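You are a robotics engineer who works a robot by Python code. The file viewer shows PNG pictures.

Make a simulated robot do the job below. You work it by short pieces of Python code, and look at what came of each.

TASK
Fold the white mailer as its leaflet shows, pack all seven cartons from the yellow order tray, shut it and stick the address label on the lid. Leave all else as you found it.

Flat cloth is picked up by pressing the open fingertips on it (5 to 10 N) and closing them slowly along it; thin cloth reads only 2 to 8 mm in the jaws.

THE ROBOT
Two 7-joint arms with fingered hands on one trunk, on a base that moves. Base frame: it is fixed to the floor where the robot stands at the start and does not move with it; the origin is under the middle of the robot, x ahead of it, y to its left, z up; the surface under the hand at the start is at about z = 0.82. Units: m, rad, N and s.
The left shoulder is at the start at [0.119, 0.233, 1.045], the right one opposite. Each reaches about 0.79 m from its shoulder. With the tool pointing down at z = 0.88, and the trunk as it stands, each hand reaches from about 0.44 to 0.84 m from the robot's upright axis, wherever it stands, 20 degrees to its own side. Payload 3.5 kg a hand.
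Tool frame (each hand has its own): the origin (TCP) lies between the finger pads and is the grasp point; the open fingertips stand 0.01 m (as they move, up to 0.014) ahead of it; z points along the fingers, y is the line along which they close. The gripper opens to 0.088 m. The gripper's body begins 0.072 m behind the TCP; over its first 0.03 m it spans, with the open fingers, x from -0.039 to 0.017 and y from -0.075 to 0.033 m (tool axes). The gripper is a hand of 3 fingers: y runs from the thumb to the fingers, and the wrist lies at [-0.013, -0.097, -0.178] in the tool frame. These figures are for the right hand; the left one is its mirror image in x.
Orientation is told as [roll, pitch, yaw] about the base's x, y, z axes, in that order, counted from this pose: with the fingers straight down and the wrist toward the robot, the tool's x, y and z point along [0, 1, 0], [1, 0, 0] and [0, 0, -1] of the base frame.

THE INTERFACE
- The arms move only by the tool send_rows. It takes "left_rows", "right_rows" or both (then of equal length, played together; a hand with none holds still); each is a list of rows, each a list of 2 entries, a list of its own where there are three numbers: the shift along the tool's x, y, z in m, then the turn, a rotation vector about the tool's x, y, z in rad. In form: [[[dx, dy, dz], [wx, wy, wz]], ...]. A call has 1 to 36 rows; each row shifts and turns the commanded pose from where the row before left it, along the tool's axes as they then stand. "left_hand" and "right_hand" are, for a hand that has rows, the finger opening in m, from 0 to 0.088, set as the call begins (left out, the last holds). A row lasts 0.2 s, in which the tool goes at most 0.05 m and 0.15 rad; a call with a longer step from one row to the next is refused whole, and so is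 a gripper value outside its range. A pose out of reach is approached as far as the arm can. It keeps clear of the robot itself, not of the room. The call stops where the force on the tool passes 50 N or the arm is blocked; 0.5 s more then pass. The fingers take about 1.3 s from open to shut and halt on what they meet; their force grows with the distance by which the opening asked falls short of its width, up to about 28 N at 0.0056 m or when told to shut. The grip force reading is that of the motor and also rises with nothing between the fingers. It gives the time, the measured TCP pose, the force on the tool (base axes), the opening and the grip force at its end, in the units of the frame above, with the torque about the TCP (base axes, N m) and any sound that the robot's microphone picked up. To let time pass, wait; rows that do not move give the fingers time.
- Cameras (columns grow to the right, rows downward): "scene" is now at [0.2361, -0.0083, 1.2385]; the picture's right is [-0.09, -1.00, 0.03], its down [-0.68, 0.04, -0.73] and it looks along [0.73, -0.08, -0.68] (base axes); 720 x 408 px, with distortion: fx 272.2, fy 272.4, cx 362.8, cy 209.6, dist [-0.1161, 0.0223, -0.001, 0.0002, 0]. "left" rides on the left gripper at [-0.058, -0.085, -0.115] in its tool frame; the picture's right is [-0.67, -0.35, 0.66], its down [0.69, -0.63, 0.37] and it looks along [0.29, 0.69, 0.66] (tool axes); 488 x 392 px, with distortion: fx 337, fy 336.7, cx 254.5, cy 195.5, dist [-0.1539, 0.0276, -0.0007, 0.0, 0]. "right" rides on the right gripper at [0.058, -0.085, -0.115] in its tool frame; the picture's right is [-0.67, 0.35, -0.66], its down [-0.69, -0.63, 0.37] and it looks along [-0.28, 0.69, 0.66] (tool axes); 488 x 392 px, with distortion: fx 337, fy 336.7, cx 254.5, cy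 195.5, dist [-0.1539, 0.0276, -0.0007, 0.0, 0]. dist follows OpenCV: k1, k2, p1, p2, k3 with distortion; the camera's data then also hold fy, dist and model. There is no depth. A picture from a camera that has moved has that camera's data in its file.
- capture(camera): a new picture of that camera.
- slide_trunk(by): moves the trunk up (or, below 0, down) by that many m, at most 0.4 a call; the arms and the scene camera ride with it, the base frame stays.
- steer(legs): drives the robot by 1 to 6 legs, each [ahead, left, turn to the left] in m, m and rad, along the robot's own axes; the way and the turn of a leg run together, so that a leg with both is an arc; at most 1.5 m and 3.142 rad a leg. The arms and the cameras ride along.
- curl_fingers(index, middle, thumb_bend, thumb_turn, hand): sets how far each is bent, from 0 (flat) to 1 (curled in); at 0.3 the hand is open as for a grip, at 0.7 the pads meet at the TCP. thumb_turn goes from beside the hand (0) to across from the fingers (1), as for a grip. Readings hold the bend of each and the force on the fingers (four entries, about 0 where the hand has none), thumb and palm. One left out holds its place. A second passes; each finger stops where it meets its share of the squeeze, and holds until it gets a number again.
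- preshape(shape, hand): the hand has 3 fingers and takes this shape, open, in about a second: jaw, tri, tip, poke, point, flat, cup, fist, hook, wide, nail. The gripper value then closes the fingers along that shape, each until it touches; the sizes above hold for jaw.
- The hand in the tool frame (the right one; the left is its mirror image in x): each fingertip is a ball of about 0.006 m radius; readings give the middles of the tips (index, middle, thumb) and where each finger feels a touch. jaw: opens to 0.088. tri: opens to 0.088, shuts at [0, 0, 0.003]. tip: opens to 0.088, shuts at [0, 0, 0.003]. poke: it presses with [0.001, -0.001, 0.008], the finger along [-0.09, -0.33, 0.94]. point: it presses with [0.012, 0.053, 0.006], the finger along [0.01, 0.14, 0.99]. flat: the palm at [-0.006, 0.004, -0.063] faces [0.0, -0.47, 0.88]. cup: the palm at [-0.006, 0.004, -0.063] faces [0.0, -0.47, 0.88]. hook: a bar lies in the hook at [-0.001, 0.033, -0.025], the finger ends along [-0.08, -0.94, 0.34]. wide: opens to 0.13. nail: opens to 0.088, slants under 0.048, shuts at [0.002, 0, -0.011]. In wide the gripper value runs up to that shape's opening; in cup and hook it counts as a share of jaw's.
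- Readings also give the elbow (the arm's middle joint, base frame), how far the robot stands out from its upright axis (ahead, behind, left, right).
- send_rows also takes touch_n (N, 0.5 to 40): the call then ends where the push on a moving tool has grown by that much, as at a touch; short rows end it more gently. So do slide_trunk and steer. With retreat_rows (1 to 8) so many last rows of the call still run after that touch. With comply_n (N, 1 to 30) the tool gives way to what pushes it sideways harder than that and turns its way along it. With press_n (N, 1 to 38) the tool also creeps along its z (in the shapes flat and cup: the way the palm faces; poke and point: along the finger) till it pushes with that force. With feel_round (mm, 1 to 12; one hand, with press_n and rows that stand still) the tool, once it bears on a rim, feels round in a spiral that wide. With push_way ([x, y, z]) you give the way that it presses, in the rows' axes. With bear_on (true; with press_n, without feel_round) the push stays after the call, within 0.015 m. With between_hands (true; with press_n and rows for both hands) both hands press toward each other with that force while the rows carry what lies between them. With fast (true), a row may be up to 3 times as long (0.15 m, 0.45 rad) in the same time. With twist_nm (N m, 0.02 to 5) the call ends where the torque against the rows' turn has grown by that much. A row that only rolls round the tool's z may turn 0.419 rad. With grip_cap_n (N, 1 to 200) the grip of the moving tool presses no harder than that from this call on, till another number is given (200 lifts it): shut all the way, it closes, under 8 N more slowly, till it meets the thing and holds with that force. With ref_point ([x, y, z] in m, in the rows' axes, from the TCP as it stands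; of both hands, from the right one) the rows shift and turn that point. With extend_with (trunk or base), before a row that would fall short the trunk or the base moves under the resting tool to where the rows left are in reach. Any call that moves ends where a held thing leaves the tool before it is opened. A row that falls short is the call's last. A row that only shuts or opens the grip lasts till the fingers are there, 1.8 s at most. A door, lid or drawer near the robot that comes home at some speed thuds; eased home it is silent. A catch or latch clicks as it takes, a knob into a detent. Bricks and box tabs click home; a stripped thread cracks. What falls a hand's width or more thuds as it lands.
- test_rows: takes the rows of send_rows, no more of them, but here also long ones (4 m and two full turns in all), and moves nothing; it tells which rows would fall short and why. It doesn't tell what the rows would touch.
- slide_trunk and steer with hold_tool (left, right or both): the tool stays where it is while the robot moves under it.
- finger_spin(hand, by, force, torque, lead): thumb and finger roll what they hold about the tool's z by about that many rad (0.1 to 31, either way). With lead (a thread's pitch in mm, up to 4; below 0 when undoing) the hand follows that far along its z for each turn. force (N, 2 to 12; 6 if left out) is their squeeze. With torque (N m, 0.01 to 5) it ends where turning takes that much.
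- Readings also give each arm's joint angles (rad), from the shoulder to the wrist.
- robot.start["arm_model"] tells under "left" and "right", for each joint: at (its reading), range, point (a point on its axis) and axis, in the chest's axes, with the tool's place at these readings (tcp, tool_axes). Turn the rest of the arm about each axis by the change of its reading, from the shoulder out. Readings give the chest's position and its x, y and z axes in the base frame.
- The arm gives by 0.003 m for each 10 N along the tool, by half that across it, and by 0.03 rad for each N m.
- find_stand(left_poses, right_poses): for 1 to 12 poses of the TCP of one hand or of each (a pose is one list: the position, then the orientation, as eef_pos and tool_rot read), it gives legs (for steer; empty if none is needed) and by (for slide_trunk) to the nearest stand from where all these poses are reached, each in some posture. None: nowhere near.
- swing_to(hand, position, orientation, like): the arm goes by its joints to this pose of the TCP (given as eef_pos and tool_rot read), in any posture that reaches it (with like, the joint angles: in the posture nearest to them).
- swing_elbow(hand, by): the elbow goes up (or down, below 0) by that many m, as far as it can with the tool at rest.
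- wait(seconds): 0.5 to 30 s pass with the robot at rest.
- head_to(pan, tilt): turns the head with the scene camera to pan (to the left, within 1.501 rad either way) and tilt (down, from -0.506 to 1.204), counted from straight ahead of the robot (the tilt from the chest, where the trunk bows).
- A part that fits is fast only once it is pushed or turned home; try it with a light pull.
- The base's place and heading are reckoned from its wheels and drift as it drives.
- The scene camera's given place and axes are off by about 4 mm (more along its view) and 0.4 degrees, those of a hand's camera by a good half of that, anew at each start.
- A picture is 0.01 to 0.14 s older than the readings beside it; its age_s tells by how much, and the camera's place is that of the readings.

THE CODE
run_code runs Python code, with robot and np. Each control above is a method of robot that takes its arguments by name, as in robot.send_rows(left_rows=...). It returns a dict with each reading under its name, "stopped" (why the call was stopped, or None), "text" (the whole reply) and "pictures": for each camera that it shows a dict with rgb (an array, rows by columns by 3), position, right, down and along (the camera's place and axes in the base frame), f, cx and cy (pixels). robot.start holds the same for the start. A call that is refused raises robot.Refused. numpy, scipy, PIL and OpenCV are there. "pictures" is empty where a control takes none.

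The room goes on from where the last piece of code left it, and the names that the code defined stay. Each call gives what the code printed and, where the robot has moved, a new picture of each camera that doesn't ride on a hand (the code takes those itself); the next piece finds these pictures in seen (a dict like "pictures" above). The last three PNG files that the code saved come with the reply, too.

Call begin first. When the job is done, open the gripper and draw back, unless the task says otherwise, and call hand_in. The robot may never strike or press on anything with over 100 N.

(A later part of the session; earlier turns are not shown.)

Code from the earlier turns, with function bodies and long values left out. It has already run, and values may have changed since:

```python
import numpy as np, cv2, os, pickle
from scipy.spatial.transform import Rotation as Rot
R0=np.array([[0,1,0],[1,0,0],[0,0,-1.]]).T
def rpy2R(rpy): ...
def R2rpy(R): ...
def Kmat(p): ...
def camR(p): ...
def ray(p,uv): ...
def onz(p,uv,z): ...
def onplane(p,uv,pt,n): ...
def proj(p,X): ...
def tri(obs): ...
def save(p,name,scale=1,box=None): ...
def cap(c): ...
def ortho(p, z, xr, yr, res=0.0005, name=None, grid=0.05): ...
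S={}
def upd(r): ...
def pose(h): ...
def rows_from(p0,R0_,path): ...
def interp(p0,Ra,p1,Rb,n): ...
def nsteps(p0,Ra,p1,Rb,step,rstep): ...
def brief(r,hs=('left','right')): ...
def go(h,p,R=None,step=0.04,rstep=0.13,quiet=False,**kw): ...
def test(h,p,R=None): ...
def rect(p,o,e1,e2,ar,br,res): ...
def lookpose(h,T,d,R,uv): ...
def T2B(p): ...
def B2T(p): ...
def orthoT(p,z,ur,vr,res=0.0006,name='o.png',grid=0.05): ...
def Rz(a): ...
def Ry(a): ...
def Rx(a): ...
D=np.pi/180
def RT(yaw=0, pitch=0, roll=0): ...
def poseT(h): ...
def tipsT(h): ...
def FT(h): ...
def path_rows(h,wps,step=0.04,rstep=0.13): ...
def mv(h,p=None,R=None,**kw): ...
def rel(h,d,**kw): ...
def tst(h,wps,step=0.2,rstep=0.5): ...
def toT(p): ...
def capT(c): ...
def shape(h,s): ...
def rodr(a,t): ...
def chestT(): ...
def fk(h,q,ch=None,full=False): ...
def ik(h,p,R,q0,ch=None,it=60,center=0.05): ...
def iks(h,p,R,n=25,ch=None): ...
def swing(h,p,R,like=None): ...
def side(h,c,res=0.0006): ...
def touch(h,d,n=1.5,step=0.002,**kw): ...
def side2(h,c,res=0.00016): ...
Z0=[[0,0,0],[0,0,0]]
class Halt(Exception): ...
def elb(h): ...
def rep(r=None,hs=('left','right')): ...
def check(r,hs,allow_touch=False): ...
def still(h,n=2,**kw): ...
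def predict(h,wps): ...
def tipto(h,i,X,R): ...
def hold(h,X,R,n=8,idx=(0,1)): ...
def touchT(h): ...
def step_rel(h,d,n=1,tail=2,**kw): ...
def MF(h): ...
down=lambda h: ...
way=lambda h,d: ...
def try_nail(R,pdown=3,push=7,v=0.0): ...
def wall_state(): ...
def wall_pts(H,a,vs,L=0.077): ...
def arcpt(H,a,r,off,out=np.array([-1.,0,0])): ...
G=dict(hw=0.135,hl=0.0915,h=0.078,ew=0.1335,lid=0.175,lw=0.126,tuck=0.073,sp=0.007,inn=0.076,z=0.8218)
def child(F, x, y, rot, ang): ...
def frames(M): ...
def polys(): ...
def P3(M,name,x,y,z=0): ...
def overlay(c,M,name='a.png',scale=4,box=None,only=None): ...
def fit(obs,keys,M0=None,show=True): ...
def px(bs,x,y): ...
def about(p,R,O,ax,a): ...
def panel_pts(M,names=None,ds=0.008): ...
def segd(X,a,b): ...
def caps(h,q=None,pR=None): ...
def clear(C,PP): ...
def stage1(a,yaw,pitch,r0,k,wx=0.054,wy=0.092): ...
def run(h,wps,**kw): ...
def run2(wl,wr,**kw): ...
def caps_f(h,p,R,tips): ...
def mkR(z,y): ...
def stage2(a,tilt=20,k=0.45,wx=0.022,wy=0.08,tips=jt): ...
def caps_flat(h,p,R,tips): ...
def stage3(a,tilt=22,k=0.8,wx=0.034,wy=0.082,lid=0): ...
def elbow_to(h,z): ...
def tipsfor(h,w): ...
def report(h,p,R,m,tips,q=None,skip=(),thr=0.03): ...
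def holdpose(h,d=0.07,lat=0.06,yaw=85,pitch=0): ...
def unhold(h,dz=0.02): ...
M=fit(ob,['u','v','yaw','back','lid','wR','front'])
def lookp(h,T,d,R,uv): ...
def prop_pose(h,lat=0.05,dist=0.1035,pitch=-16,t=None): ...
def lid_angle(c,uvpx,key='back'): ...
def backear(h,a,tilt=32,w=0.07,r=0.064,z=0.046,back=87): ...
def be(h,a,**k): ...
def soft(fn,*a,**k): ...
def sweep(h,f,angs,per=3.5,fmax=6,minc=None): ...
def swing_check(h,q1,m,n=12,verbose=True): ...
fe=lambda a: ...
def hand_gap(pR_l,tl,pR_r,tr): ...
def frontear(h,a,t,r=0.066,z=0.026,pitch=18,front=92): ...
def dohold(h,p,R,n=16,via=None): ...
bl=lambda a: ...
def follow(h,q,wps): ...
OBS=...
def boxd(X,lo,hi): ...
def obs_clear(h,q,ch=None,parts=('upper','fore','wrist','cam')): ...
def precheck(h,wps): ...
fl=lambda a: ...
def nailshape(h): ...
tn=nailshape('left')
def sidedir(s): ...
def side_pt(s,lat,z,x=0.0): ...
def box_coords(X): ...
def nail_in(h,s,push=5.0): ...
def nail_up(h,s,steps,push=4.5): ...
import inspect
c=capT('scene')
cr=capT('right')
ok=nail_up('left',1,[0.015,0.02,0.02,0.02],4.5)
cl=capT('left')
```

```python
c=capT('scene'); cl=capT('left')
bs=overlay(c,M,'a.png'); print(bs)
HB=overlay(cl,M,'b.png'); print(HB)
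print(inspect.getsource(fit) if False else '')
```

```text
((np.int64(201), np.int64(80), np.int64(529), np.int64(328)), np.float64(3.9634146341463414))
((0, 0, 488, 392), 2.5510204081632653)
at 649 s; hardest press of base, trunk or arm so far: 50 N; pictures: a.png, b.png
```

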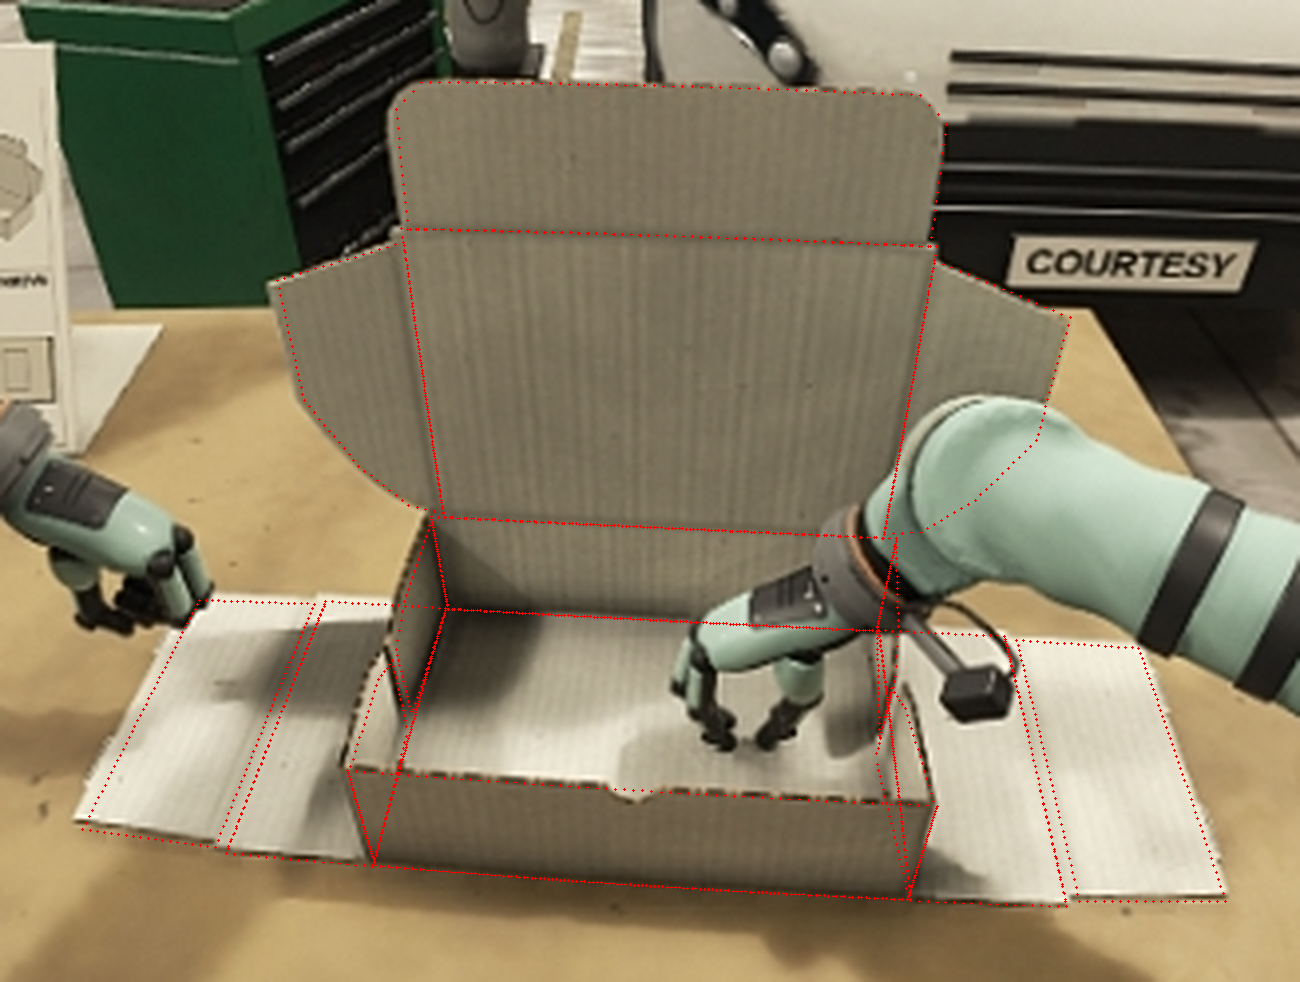

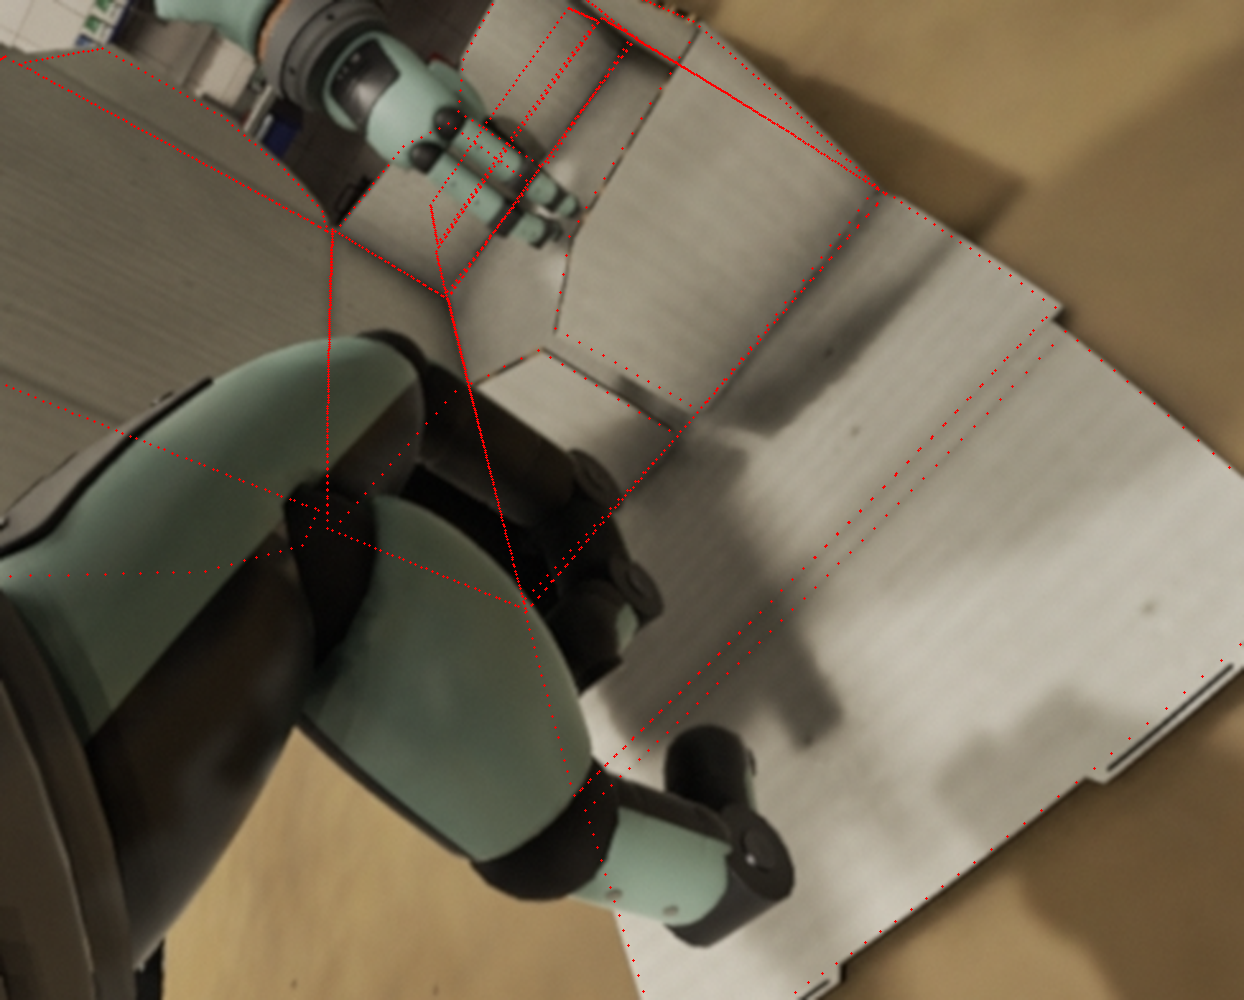

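```python
h='left'
print(tn,S['left_fingertips'])
Rn=RT(-90+M['yaw'],-5,4)
tn=np.array(S['left_fingertips'][2])
p=side_pt(1,0.316,0.8205+0.012)-Rn@tn
run(h,[(p+[0,0,0.03],Rn),(p,Rn)],step=0.015)
r=soft(still,h,5,press_n=3,push_way=down(h)); rep(None,(h,)); print(box_coords(tipsT(h)[2]),[box_coords(t) for t in touchT(h) if t is not None])
save(capT('left'),'l0.png',4,(220,230,380,392))
ok=nail_in(h,1,5.5)
save(capT('left'),'l1.png',4,(220,230,380,392))
rep()
```

```text
[-0.0004 -0.0261 -0.0122] [[-0.0047, -0.0135, -0.0367], [0.0083, -0.0107, -0.0366], [0.0, -0.0277, -0.012]]
L p [0.6578 0.1933 0.8217] ypr [-94.2  -5.1   4.1] F [-0.1 -0.3 -0.8] w 0.0132 ff [0.0, 0.1, 0.0, 0.0, 0.0, 0.0] elb [0.38 0.34 1.  ]
   >> right_still pressing with: 22
   >> right_touch: [[0.0077, 0.0122, 0.0102], [-0.0062, 0.009, 0.0097], [0.0027, -0.0145, 0.0103]]
L p [0.6564 0.1934 0.818 ] ypr [-94.2  -5.1   4.1] F [ 0.6 -0.1  0.4] w 0.0131 ff [0.1, 0.1, 0.0, 0.0, 0.1, 0.0] elb [0.38 0.34 1.  ]
[-0.0009  0.3158  0.0057] []
[-0.0013  0.3122  0.0046] 1.0 2.9 [array([-0.001 ,  0.3114, -0.0023])]
[-0.0008  0.3105  0.0035] 1.0 3.1 [array([-0.0005,  0.3093, -0.0032])]
[-0.0015  0.3081  0.0058] 1.5 2.9 [array([-0.0008,  0.3067, -0.0009])]
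[-0.0008  0.3063  0.0042] 1.0 3.0 [array([-0.    ,  0.3039, -0.0023])]
[-0.0015  0.305   0.0056] 1.9 3.7 [array([-0.0008,  0.3016,  0.0009])]
[-0.0004  0.3032  0.0049] 2.8 4.3 [array([0.0004, 0.3001, 0.0006])]
[-0.0017  0.3045  0.006 ] 4.3 7.0 [array([0.    , 0.3004, 0.0001])]
[-0.0018  0.3031  0.0042] 5.8 10.1 [array([ 0.0001,  0.2986, -0.0007])]
L p [0.6558 0.1805 0.8177] ypr [-94.2  -4.9   4.1] F [0.4 6.  3.3] w 0.0142 ff [0.0, 0.1, 0.0, 0.0, 10.1, 0.1] elb [0.38 0.33 1.  ]
R p [ 0.6272 -0.146   0.8338] ypr [80.   0.2 -0.2] F [ 0.6 -0.3 21.9] w 0.0096 ff [1.5, 0.1, 0.0, 0.0, 21.4, 0.1] elb [ 0.43 -0.45  1.02]
at 664 s; hardest press of base, trunk or arm so far: 50 N; pictures: scene, l0.png, l1.png
```

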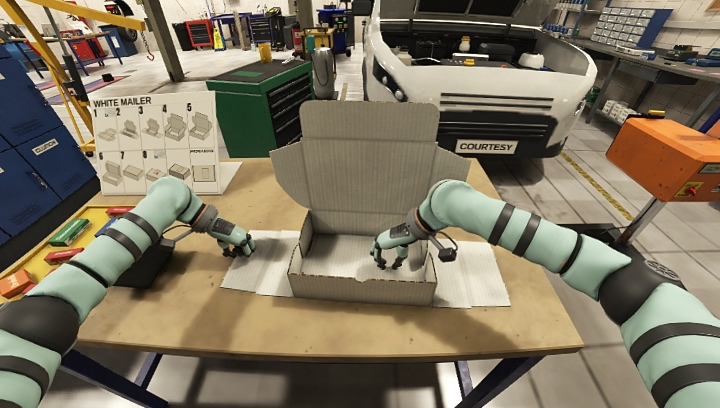

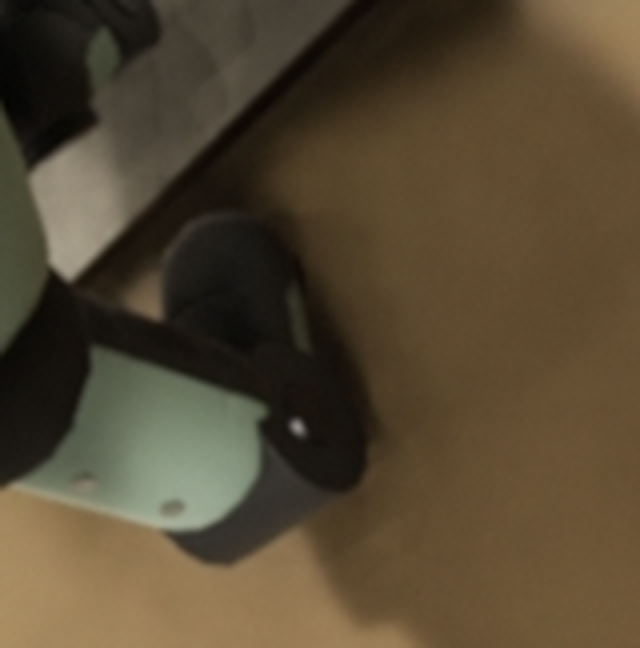

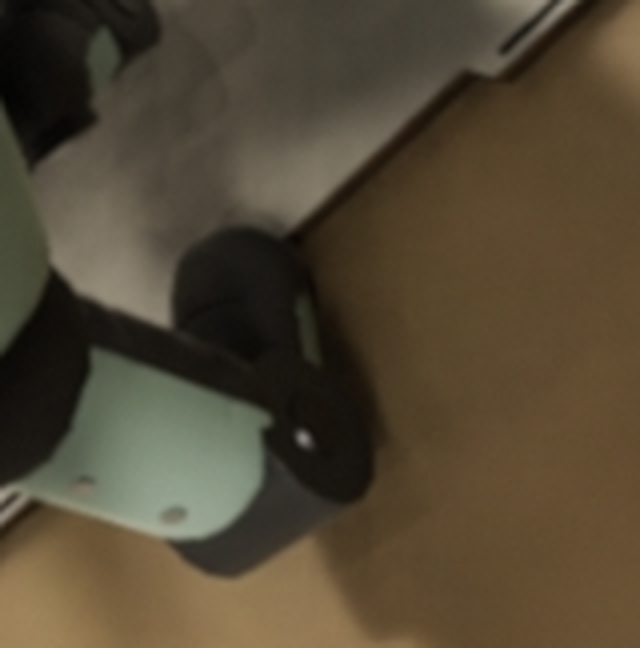

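```python
def nail_up(h,s,steps,push=4.5,lead=0):
    d_in=-sidedir(s); z=np.array([0,0,1.])
    for ds in steps:
        b=box_coords(tipsT(h)[2]); a=np.arctan2(b[2]-0.005,abs(b[1])-0.004-G['hw'])+ds/2/0.16+lead*D
        t=d_in*np.sin(a)+z*np.cos(a); n=d_in*np.cos(a)-z*np.sin(a)
        r=soft(step_rel,h,t*ds,max(3,int(ds/0.002)),2,press_n=push,push_way=way(h,n)); F=MF(h)
        b=box_coords(tipsT(h)[2]); tc=[(box_coords(x)-b).round(4) for x in touchT(h) if x is not None]
        print('ang %.0f'%(a/D),b,'rad %.4f'%np.hypot(abs(b[1])-G['hw'],b[2]),'Ft %.1f Fr %.1f'%(-F@t,-F@n),S[h+'_finger forces'][4],tc)
        if S[h+'_finger forces'][4]<0.6: return False
    return True
ok=nail_up(h,1,[0.006,0.008,0.01,0.01],6)
save(capT('left'),'l1.png',4,(220,230,380,392))
c=capT('scene'); save(c,'s.png',5,(190,190,330,310))
```

```text
ang 1 [-0.0012  0.3023  0.0083] rad 0.1675 Ft 0.4 Fr 4.9 7.0 [array([-0.001 , -0.0032, -0.0036])]
ang 3 [-0.002   0.3019  0.0174] rad 0.1678 Ft -0.2 Fr 5.6 8.1 [array([-0.0003, -0.0042, -0.0047])]
ang 6 [-0.0031  0.2998  0.0273] rad 0.1670 Ft -0.1 Fr 5.2 8.1 [array([ 0.    , -0.0034, -0.0029])]
ang 10 [-0.0031  0.298   0.0364] rad 0.1671 Ft 0.3 Fr 4.9 6.8 [array([-0.0002, -0.0049, -0.0043])]
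at 670 s; hardest press of base, trunk or arm so far: 50 N; pictures: scene, l1.png, s.png
```

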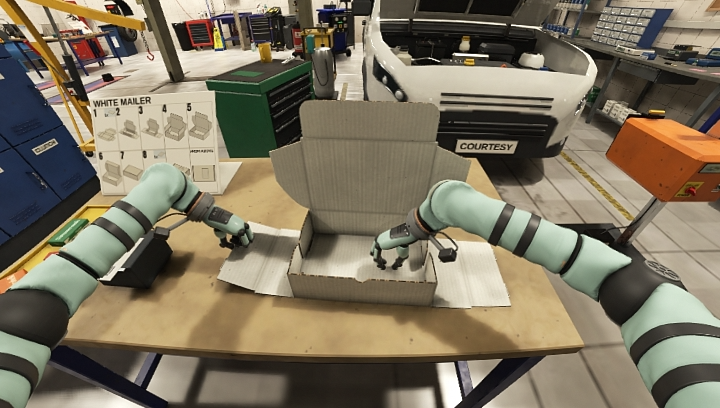

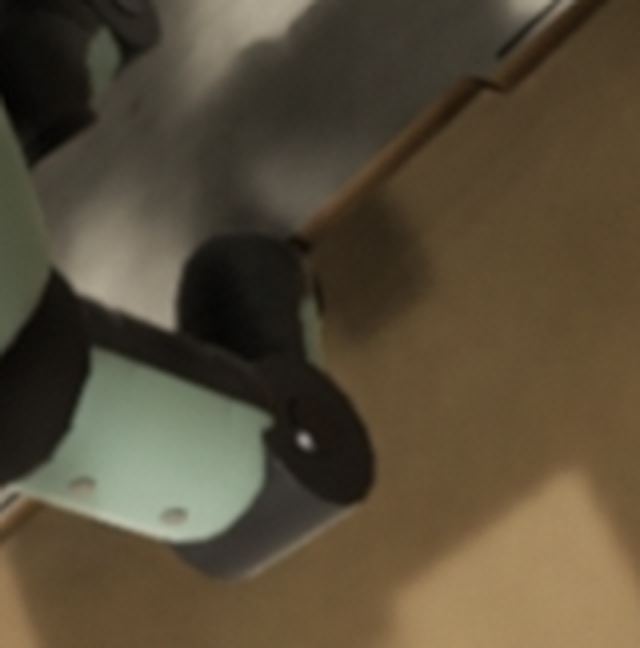

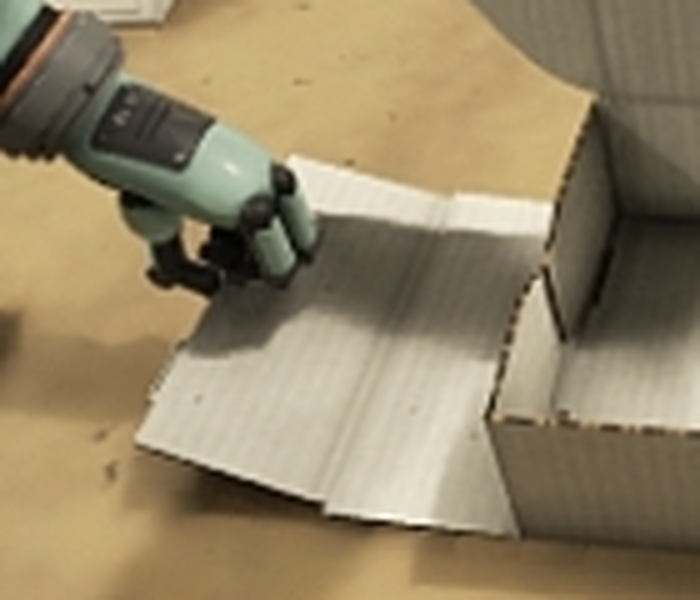

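```python
print(S['left_touch'],S['left_fingertips'])
p,R=poseT(h)
X=tipsT(h)[2]-sidedir(1)*0.004-np.array([0,0,0.004])
ax=frames(M)['base'][1][:,0]
for a in (10,15,20):
    p2,R2=about(p,R,X,ax,-a)
    print(a,Rot.from_matrix(R2@R0.T).as_euler('xyz')[::-1]/D,predict(h,[(p2,R2)]))
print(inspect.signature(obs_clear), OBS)
q=np.array(S['left_joint angles']); print(obs_clear(h,q))
```

```text
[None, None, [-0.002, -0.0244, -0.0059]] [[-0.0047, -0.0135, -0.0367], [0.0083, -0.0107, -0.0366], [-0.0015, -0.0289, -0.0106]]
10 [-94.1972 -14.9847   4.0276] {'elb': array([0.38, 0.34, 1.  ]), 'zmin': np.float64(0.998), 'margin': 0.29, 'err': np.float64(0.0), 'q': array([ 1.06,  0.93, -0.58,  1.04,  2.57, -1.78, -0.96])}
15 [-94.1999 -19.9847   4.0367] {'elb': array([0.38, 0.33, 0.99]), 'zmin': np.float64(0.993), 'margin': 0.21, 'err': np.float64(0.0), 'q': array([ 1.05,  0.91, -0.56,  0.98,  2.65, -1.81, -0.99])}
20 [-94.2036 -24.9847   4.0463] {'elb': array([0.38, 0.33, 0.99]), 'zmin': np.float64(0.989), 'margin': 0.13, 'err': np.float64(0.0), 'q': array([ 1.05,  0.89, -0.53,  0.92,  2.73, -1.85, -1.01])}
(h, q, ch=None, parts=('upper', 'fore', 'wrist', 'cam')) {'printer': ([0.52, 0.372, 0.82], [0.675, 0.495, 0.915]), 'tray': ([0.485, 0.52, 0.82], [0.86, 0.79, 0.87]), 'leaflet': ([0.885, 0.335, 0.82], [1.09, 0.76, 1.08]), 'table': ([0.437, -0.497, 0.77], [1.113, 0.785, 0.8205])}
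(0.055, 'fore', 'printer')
at 670 s; hardest press of base, trunk or arm so far: 50 N; pictures: none, as the robot has not moved
```

```python
def tilt_about(h,X,ax,deg,n,push,nvec):
    p,R=poseT(h); rp=[float(x) for x in R.T@(X-p)]; w=[float(x) for x in R.T@np.array(ax)*deg*D/n]
    r=upd(robot.send_rows(**{h+'_rows':[[[0,0,0],w]]*n+[Z0]*2},ref_point=rp,press_n=push,push_way=way(h,nvec))); check(r,(h,)); return r
nv=-sidedir(1)*np.cos(12*D)-np.array([0,0,1])*np.sin(12*D)
for k in range(2):
    X=tipsT(h)[2]-sidedir(1)*0.004-np.array([0,0,0.004])
    soft(tilt_about,h,X,ax,-6,6,5,nv)
    b=box_coords(tipsT(h)[2]); print(b,[(box_coords(x)-b).round(4) for x in touchT(h) if x is not None],MF(h)); rep(None,(h,))
    if S[h+'_finger forces'][4]<0.6: break
print(obs_clear(h,np.array(S['left_joint angles'])))
save(capT('left'),'l1.png',4,(220,230,380,392))
c=capT('scene'); save(c,'s.png',5,(190,190,330,310))
```

```text
[-0.0034  0.2969  0.0374] [array([-0.    , -0.0031, -0.0049])] [0.6 5.6 0.9]
L p [0.654  0.1742 0.8527] ypr [-94.  -10.8   4.1] F [1.  5.  1.3] w 0.0144 ff [0.0, 0.0, 0.0, 0.0, 6.9, 0.0] elb [0.38 0.34 1.  ]
[-0.0027  0.2975  0.0388] [array([ 0.0019, -0.0043, -0.0031])] [0.9 5.4 1. ]
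L p [0.6549 0.1742 0.8572] ypr [-93.8 -16.8   4.1] F [0.7 4.1 0.7] w 0.0139 ff [0.0, 0.0, 0.0, 0.0, 6.0, 0.0] elb [0.38 0.34 1.  ]
(0.035, 'fore', 'printer')
at 674 s; hardest press of base, trunk or arm so far: 50 N; pictures: scene, l1.png, s.png
```

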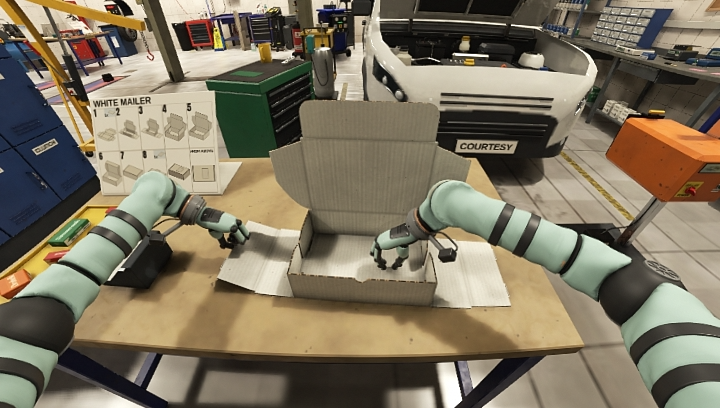

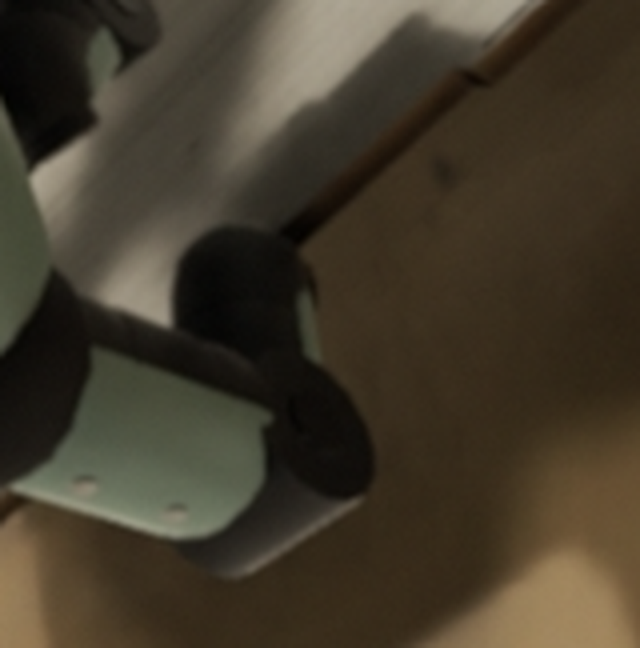

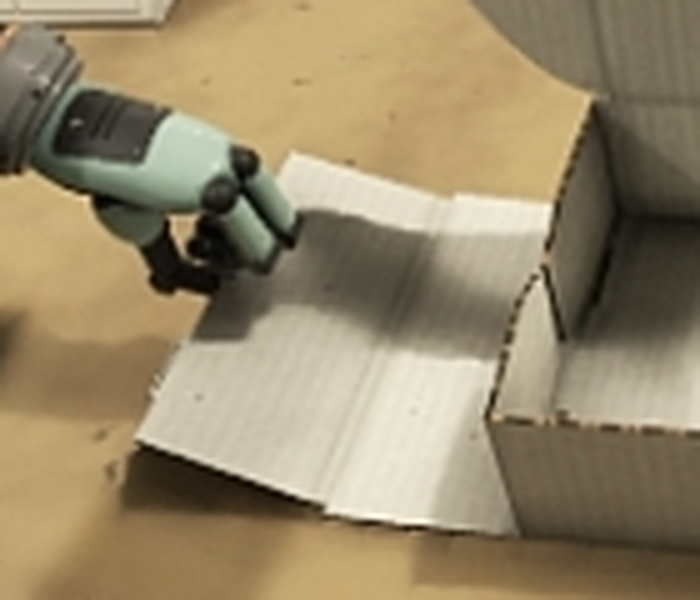

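```python
ok=nail_up(h,1,[0.01,0.01,0.01,0.01],5.5,lead=2)
save(capT('left'),'l1.png',4,(220,230,380,392))
c=capT('scene'); save(c,'s.png',5,(190,180,330,310))
```

```text
ang 16 [-0.0036  0.2944  0.0466] rad 0.1660 Ft 0.4 Fr 5.2 6.9 [array([ 0.0008, -0.0045, -0.0043])]
ang 19 [-0.0018  0.2903  0.057 ] rad 0.1654 Ft 0.3 Fr 4.6 7.1 [array([ 0.0015, -0.0051, -0.0041])]
ang 23 [-0.0014  0.2862  0.0632] rad 0.1638 Ft 0.4 Fr 4.4 7.3 [array([ 0.0027, -0.0042, -0.0037])]
ang 25 [-0.0024  0.2799  0.0738] rad 0.1626 Ft 0.6 Fr 3.6 6.5 [array([ 0.0017, -0.0044, -0.0043])]
at 681 s; hardest press of base, trunk or arm so far: 50 N; pictures: scene, l1.png, s.png
```

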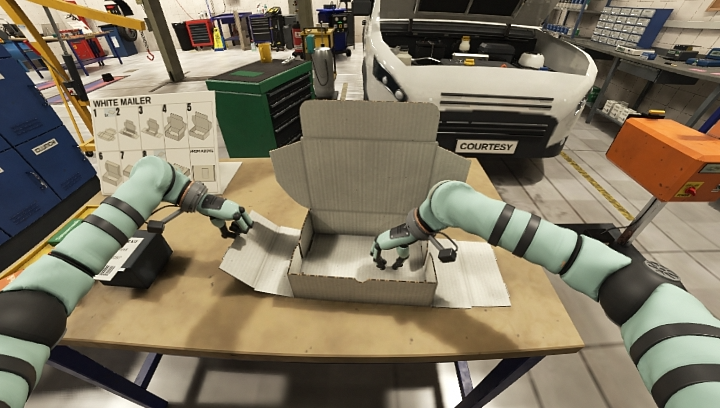

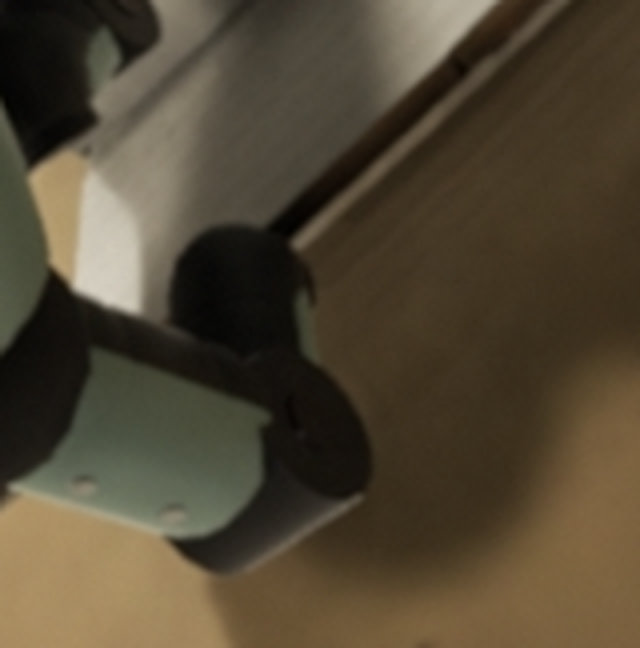

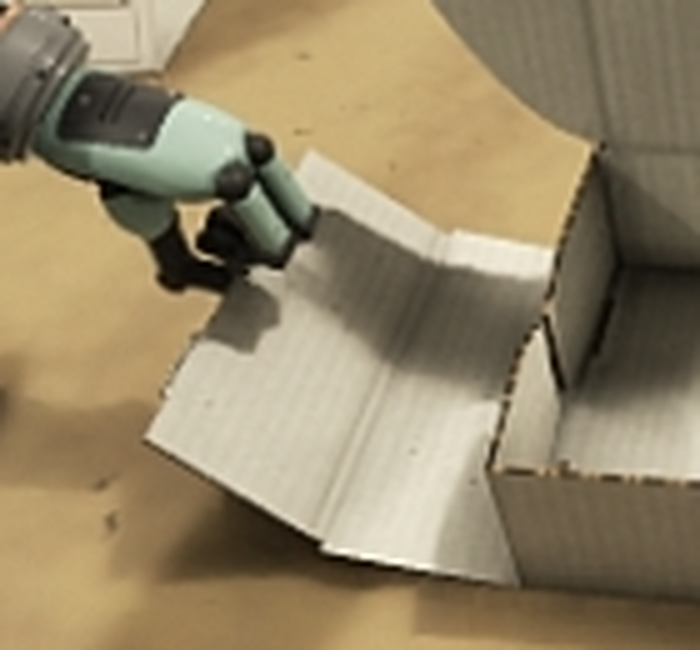

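```python
ok=nail_up(h,1,[0.012,0.012,0.012,0.012],4.0,lead=0)
save(capT('left'),'l1.png',2)
c=capT('scene'); save(c,'s.png',5,(190,170,330,310))
```

```text
ang 28 [-0.0018  0.2728  0.0845] rad 0.1616 Ft 0.5 Fr 2.5 4.9 [array([ 0.0018, -0.0049, -0.0043])]
ang 33 [-0.0026  0.2662  0.0934] rad 0.1610 Ft 0.4 Fr 2.4 3.7 [array([ 0.0018, -0.0049, -0.0049])]
ang 37 [-0.0018  0.2547  0.102 ] rad 0.1572 Ft 0.4 Fr 2.2 2.9 [array([ 0.0023, -0.0047, -0.005 ])]
ang 42 [-0.0027  0.2446  0.1076] rad 0.1536 Ft 1.1 Fr 2.6 2.4 [array([ 0.0023, -0.0062, -0.0045])]
at 689 s; hardest press of base, trunk or arm so far: 50 N; pictures: scene, l1.png, s.png
```

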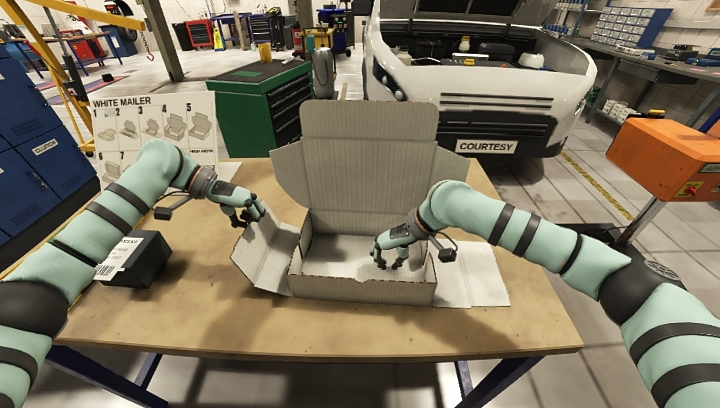

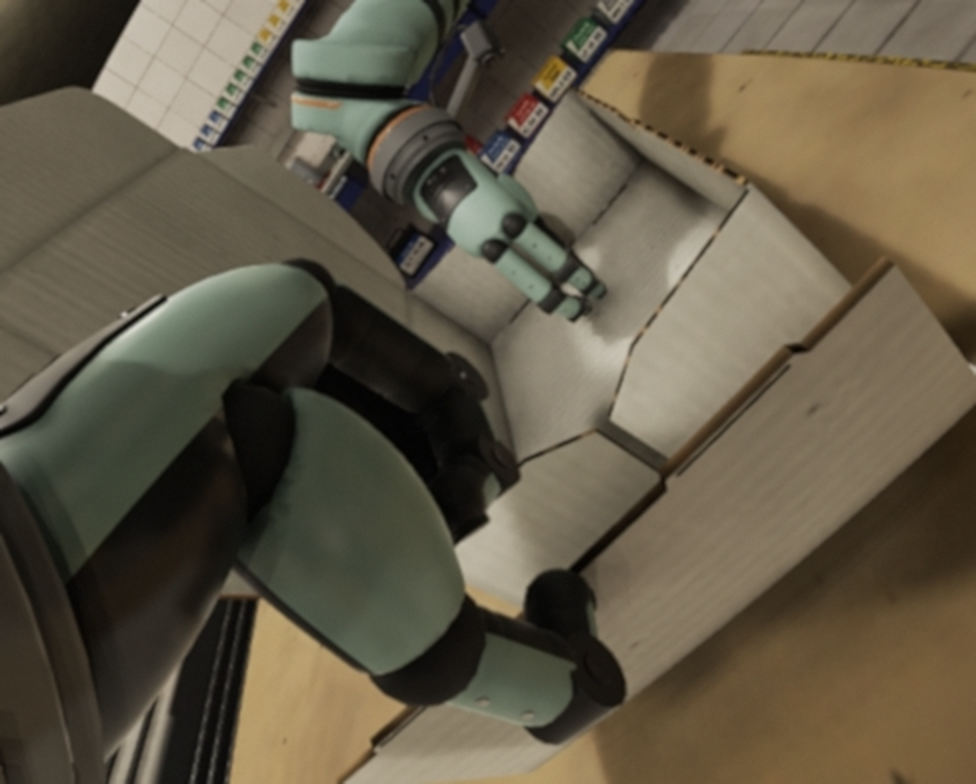

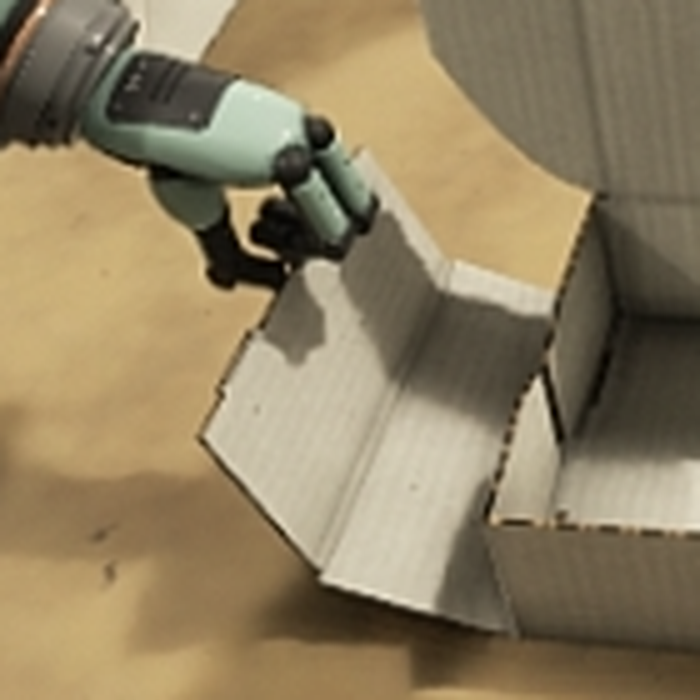

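```python
R=poseT(h)[1]
def farc(r,R=R,h='left',s=1):
    return lambda a:(tipto(h,2,side_pt(s,G['hw']+r*np.cos(a*D),G['z']+r*np.sin(a*D)),R),R)
sweep(h,farc(0.149),[45,52,58,64],per=2,fmax=6)
c=capT('scene'); save(c,'s.png',5,(190,150,330,310))
save(capT('left'),'l1.png',2)
```

```text
52 [-0.3  1.4  1.6] [0.1, 0.1, 0.0, 0.0, 1.7, 0.0] [array([0.6546, 0.1279, 0.9366])]
58 [ 0.4  1.  -0.1] [0.0, 0.0, 0.1, 0.1, 1.5, 0.1] [array([0.6527, 0.1144, 0.9416])]
64 [-1.   1.5 -0.3] [0.0, 0.1, 0.1, 0.0, 1.4, 0.0] [array([0.6532, 0.1006, 0.9496])]
at 692 s; hardest press of base, trunk or arm so far: 50 N; pictures: scene, s.png, l1.png
```

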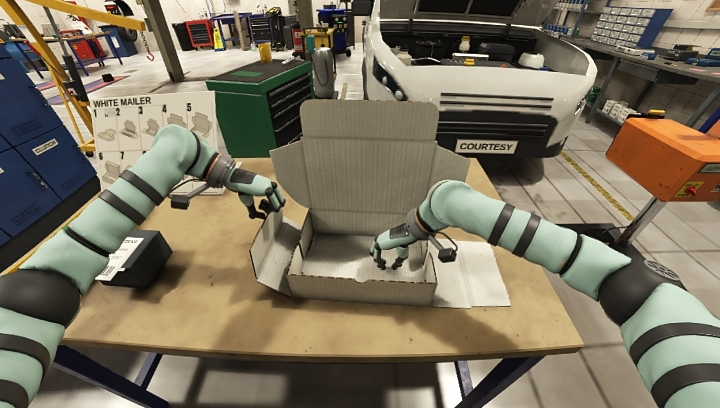

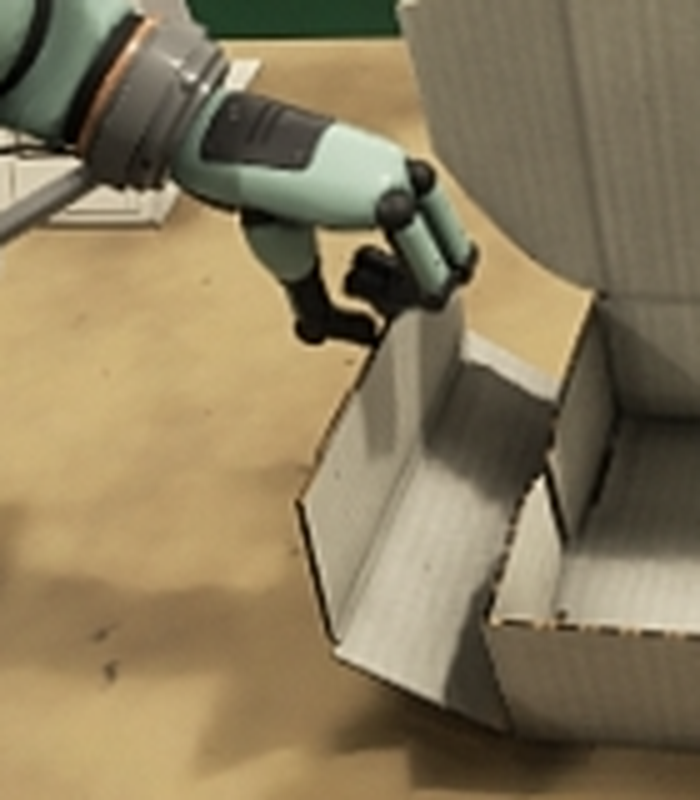

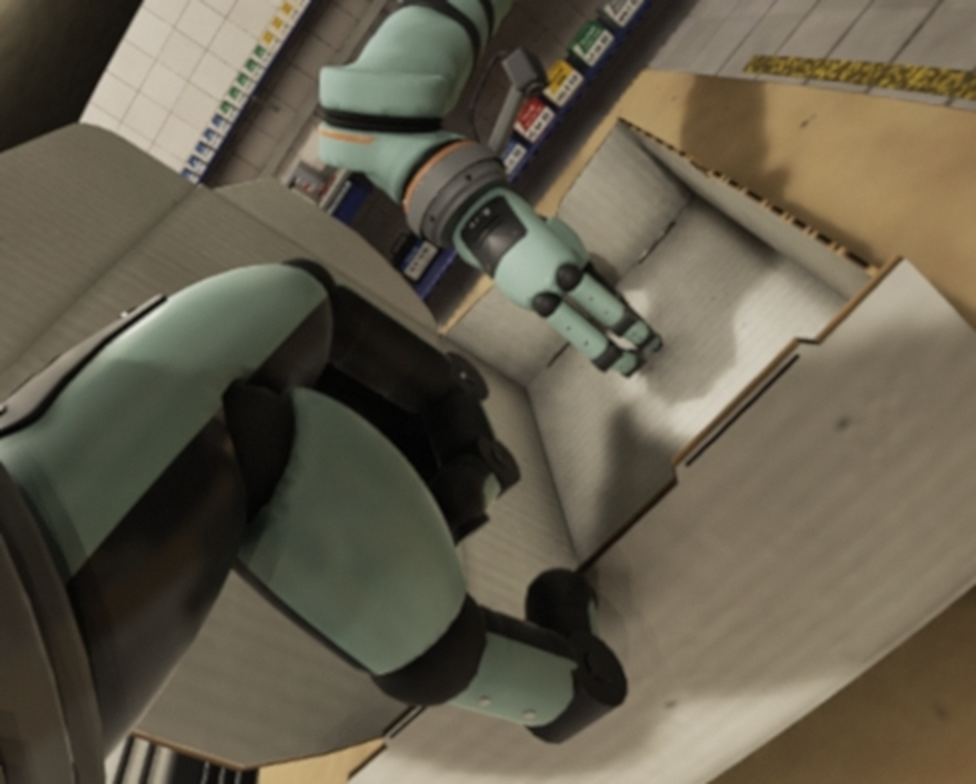

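```python
def fback(a):
    r=0.149+(64-a)/36*0.008
    return tipto(h,2,side_pt(1,G['hw']+r*np.cos(a*D),G['z']+r*np.sin(a*D)),R),R
sweep(h,fback,[64,50,40,32,26],per=3,fmax=6)
soft(rel,h,sidedir(1)*0.02,step=0.01)
soft(rel,h,np.array([0,0,0.08])+sidedir(1)*0.01)
c=capT('scene'); cl=capT('left'); m=dict(M,sL=17,pL=11,iL=11)
bs=overlay(c,m,'a.png'); HB=overlay(cl,m,'b.png')
```

```text
50 [0.6 1.  1.4] [0.0, 0.0, 0.0, 0.1, 1.7, 0.0] [array([0.6509, 0.1339, 0.9346])]
40 [-0.6 -0.1  0. ] [0.0, 0.0, 0.0, 0.0, 0.6, 0.0] [array([0.6539, 0.1522, 0.9228])]
32 [ 0.3 -0.4 -0.9] [0.1, 0.1, 0.1, 0.0, 0.3, 0.0] []
26 [0.6 0.  0.5] [0.0, 0.0, 0.1, 0.0, 0.0, 0.0] []
L p [0.657  0.1734 0.888 ] ypr [-94.  -16.8   4.1] F [0.2 1.  0.3] w 0.0135 ff [0.1, 0.1, 0.0, 0.1, 0.0, 0.0] elb [0.38 0.34 1.01]
   >> right_still pressing with: 22
   >> right_touch: [[0.0077, 0.0117, 0.0094], -, [0.0022, -0.0143, 0.0102]]
L p [0.659  0.1827 0.9663] ypr [-93.9 -16.8   4.1] F [ 0.2  0.1 -0.1] w 0.0135 ff [0.0, 0.0, 0.0, 0.0, 0.1, 0.1] elb [0.39 0.34 1.05]
   >> right_still pressing with: 22
   >> right_touch: [[0.0079, 0.0127, 0.0095], -, [0.0036, -0.0149, 0.01]]
at 698 s; hardest press of base, trunk or arm so far: 50 N; pictures: scene, a.png, b.png
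```

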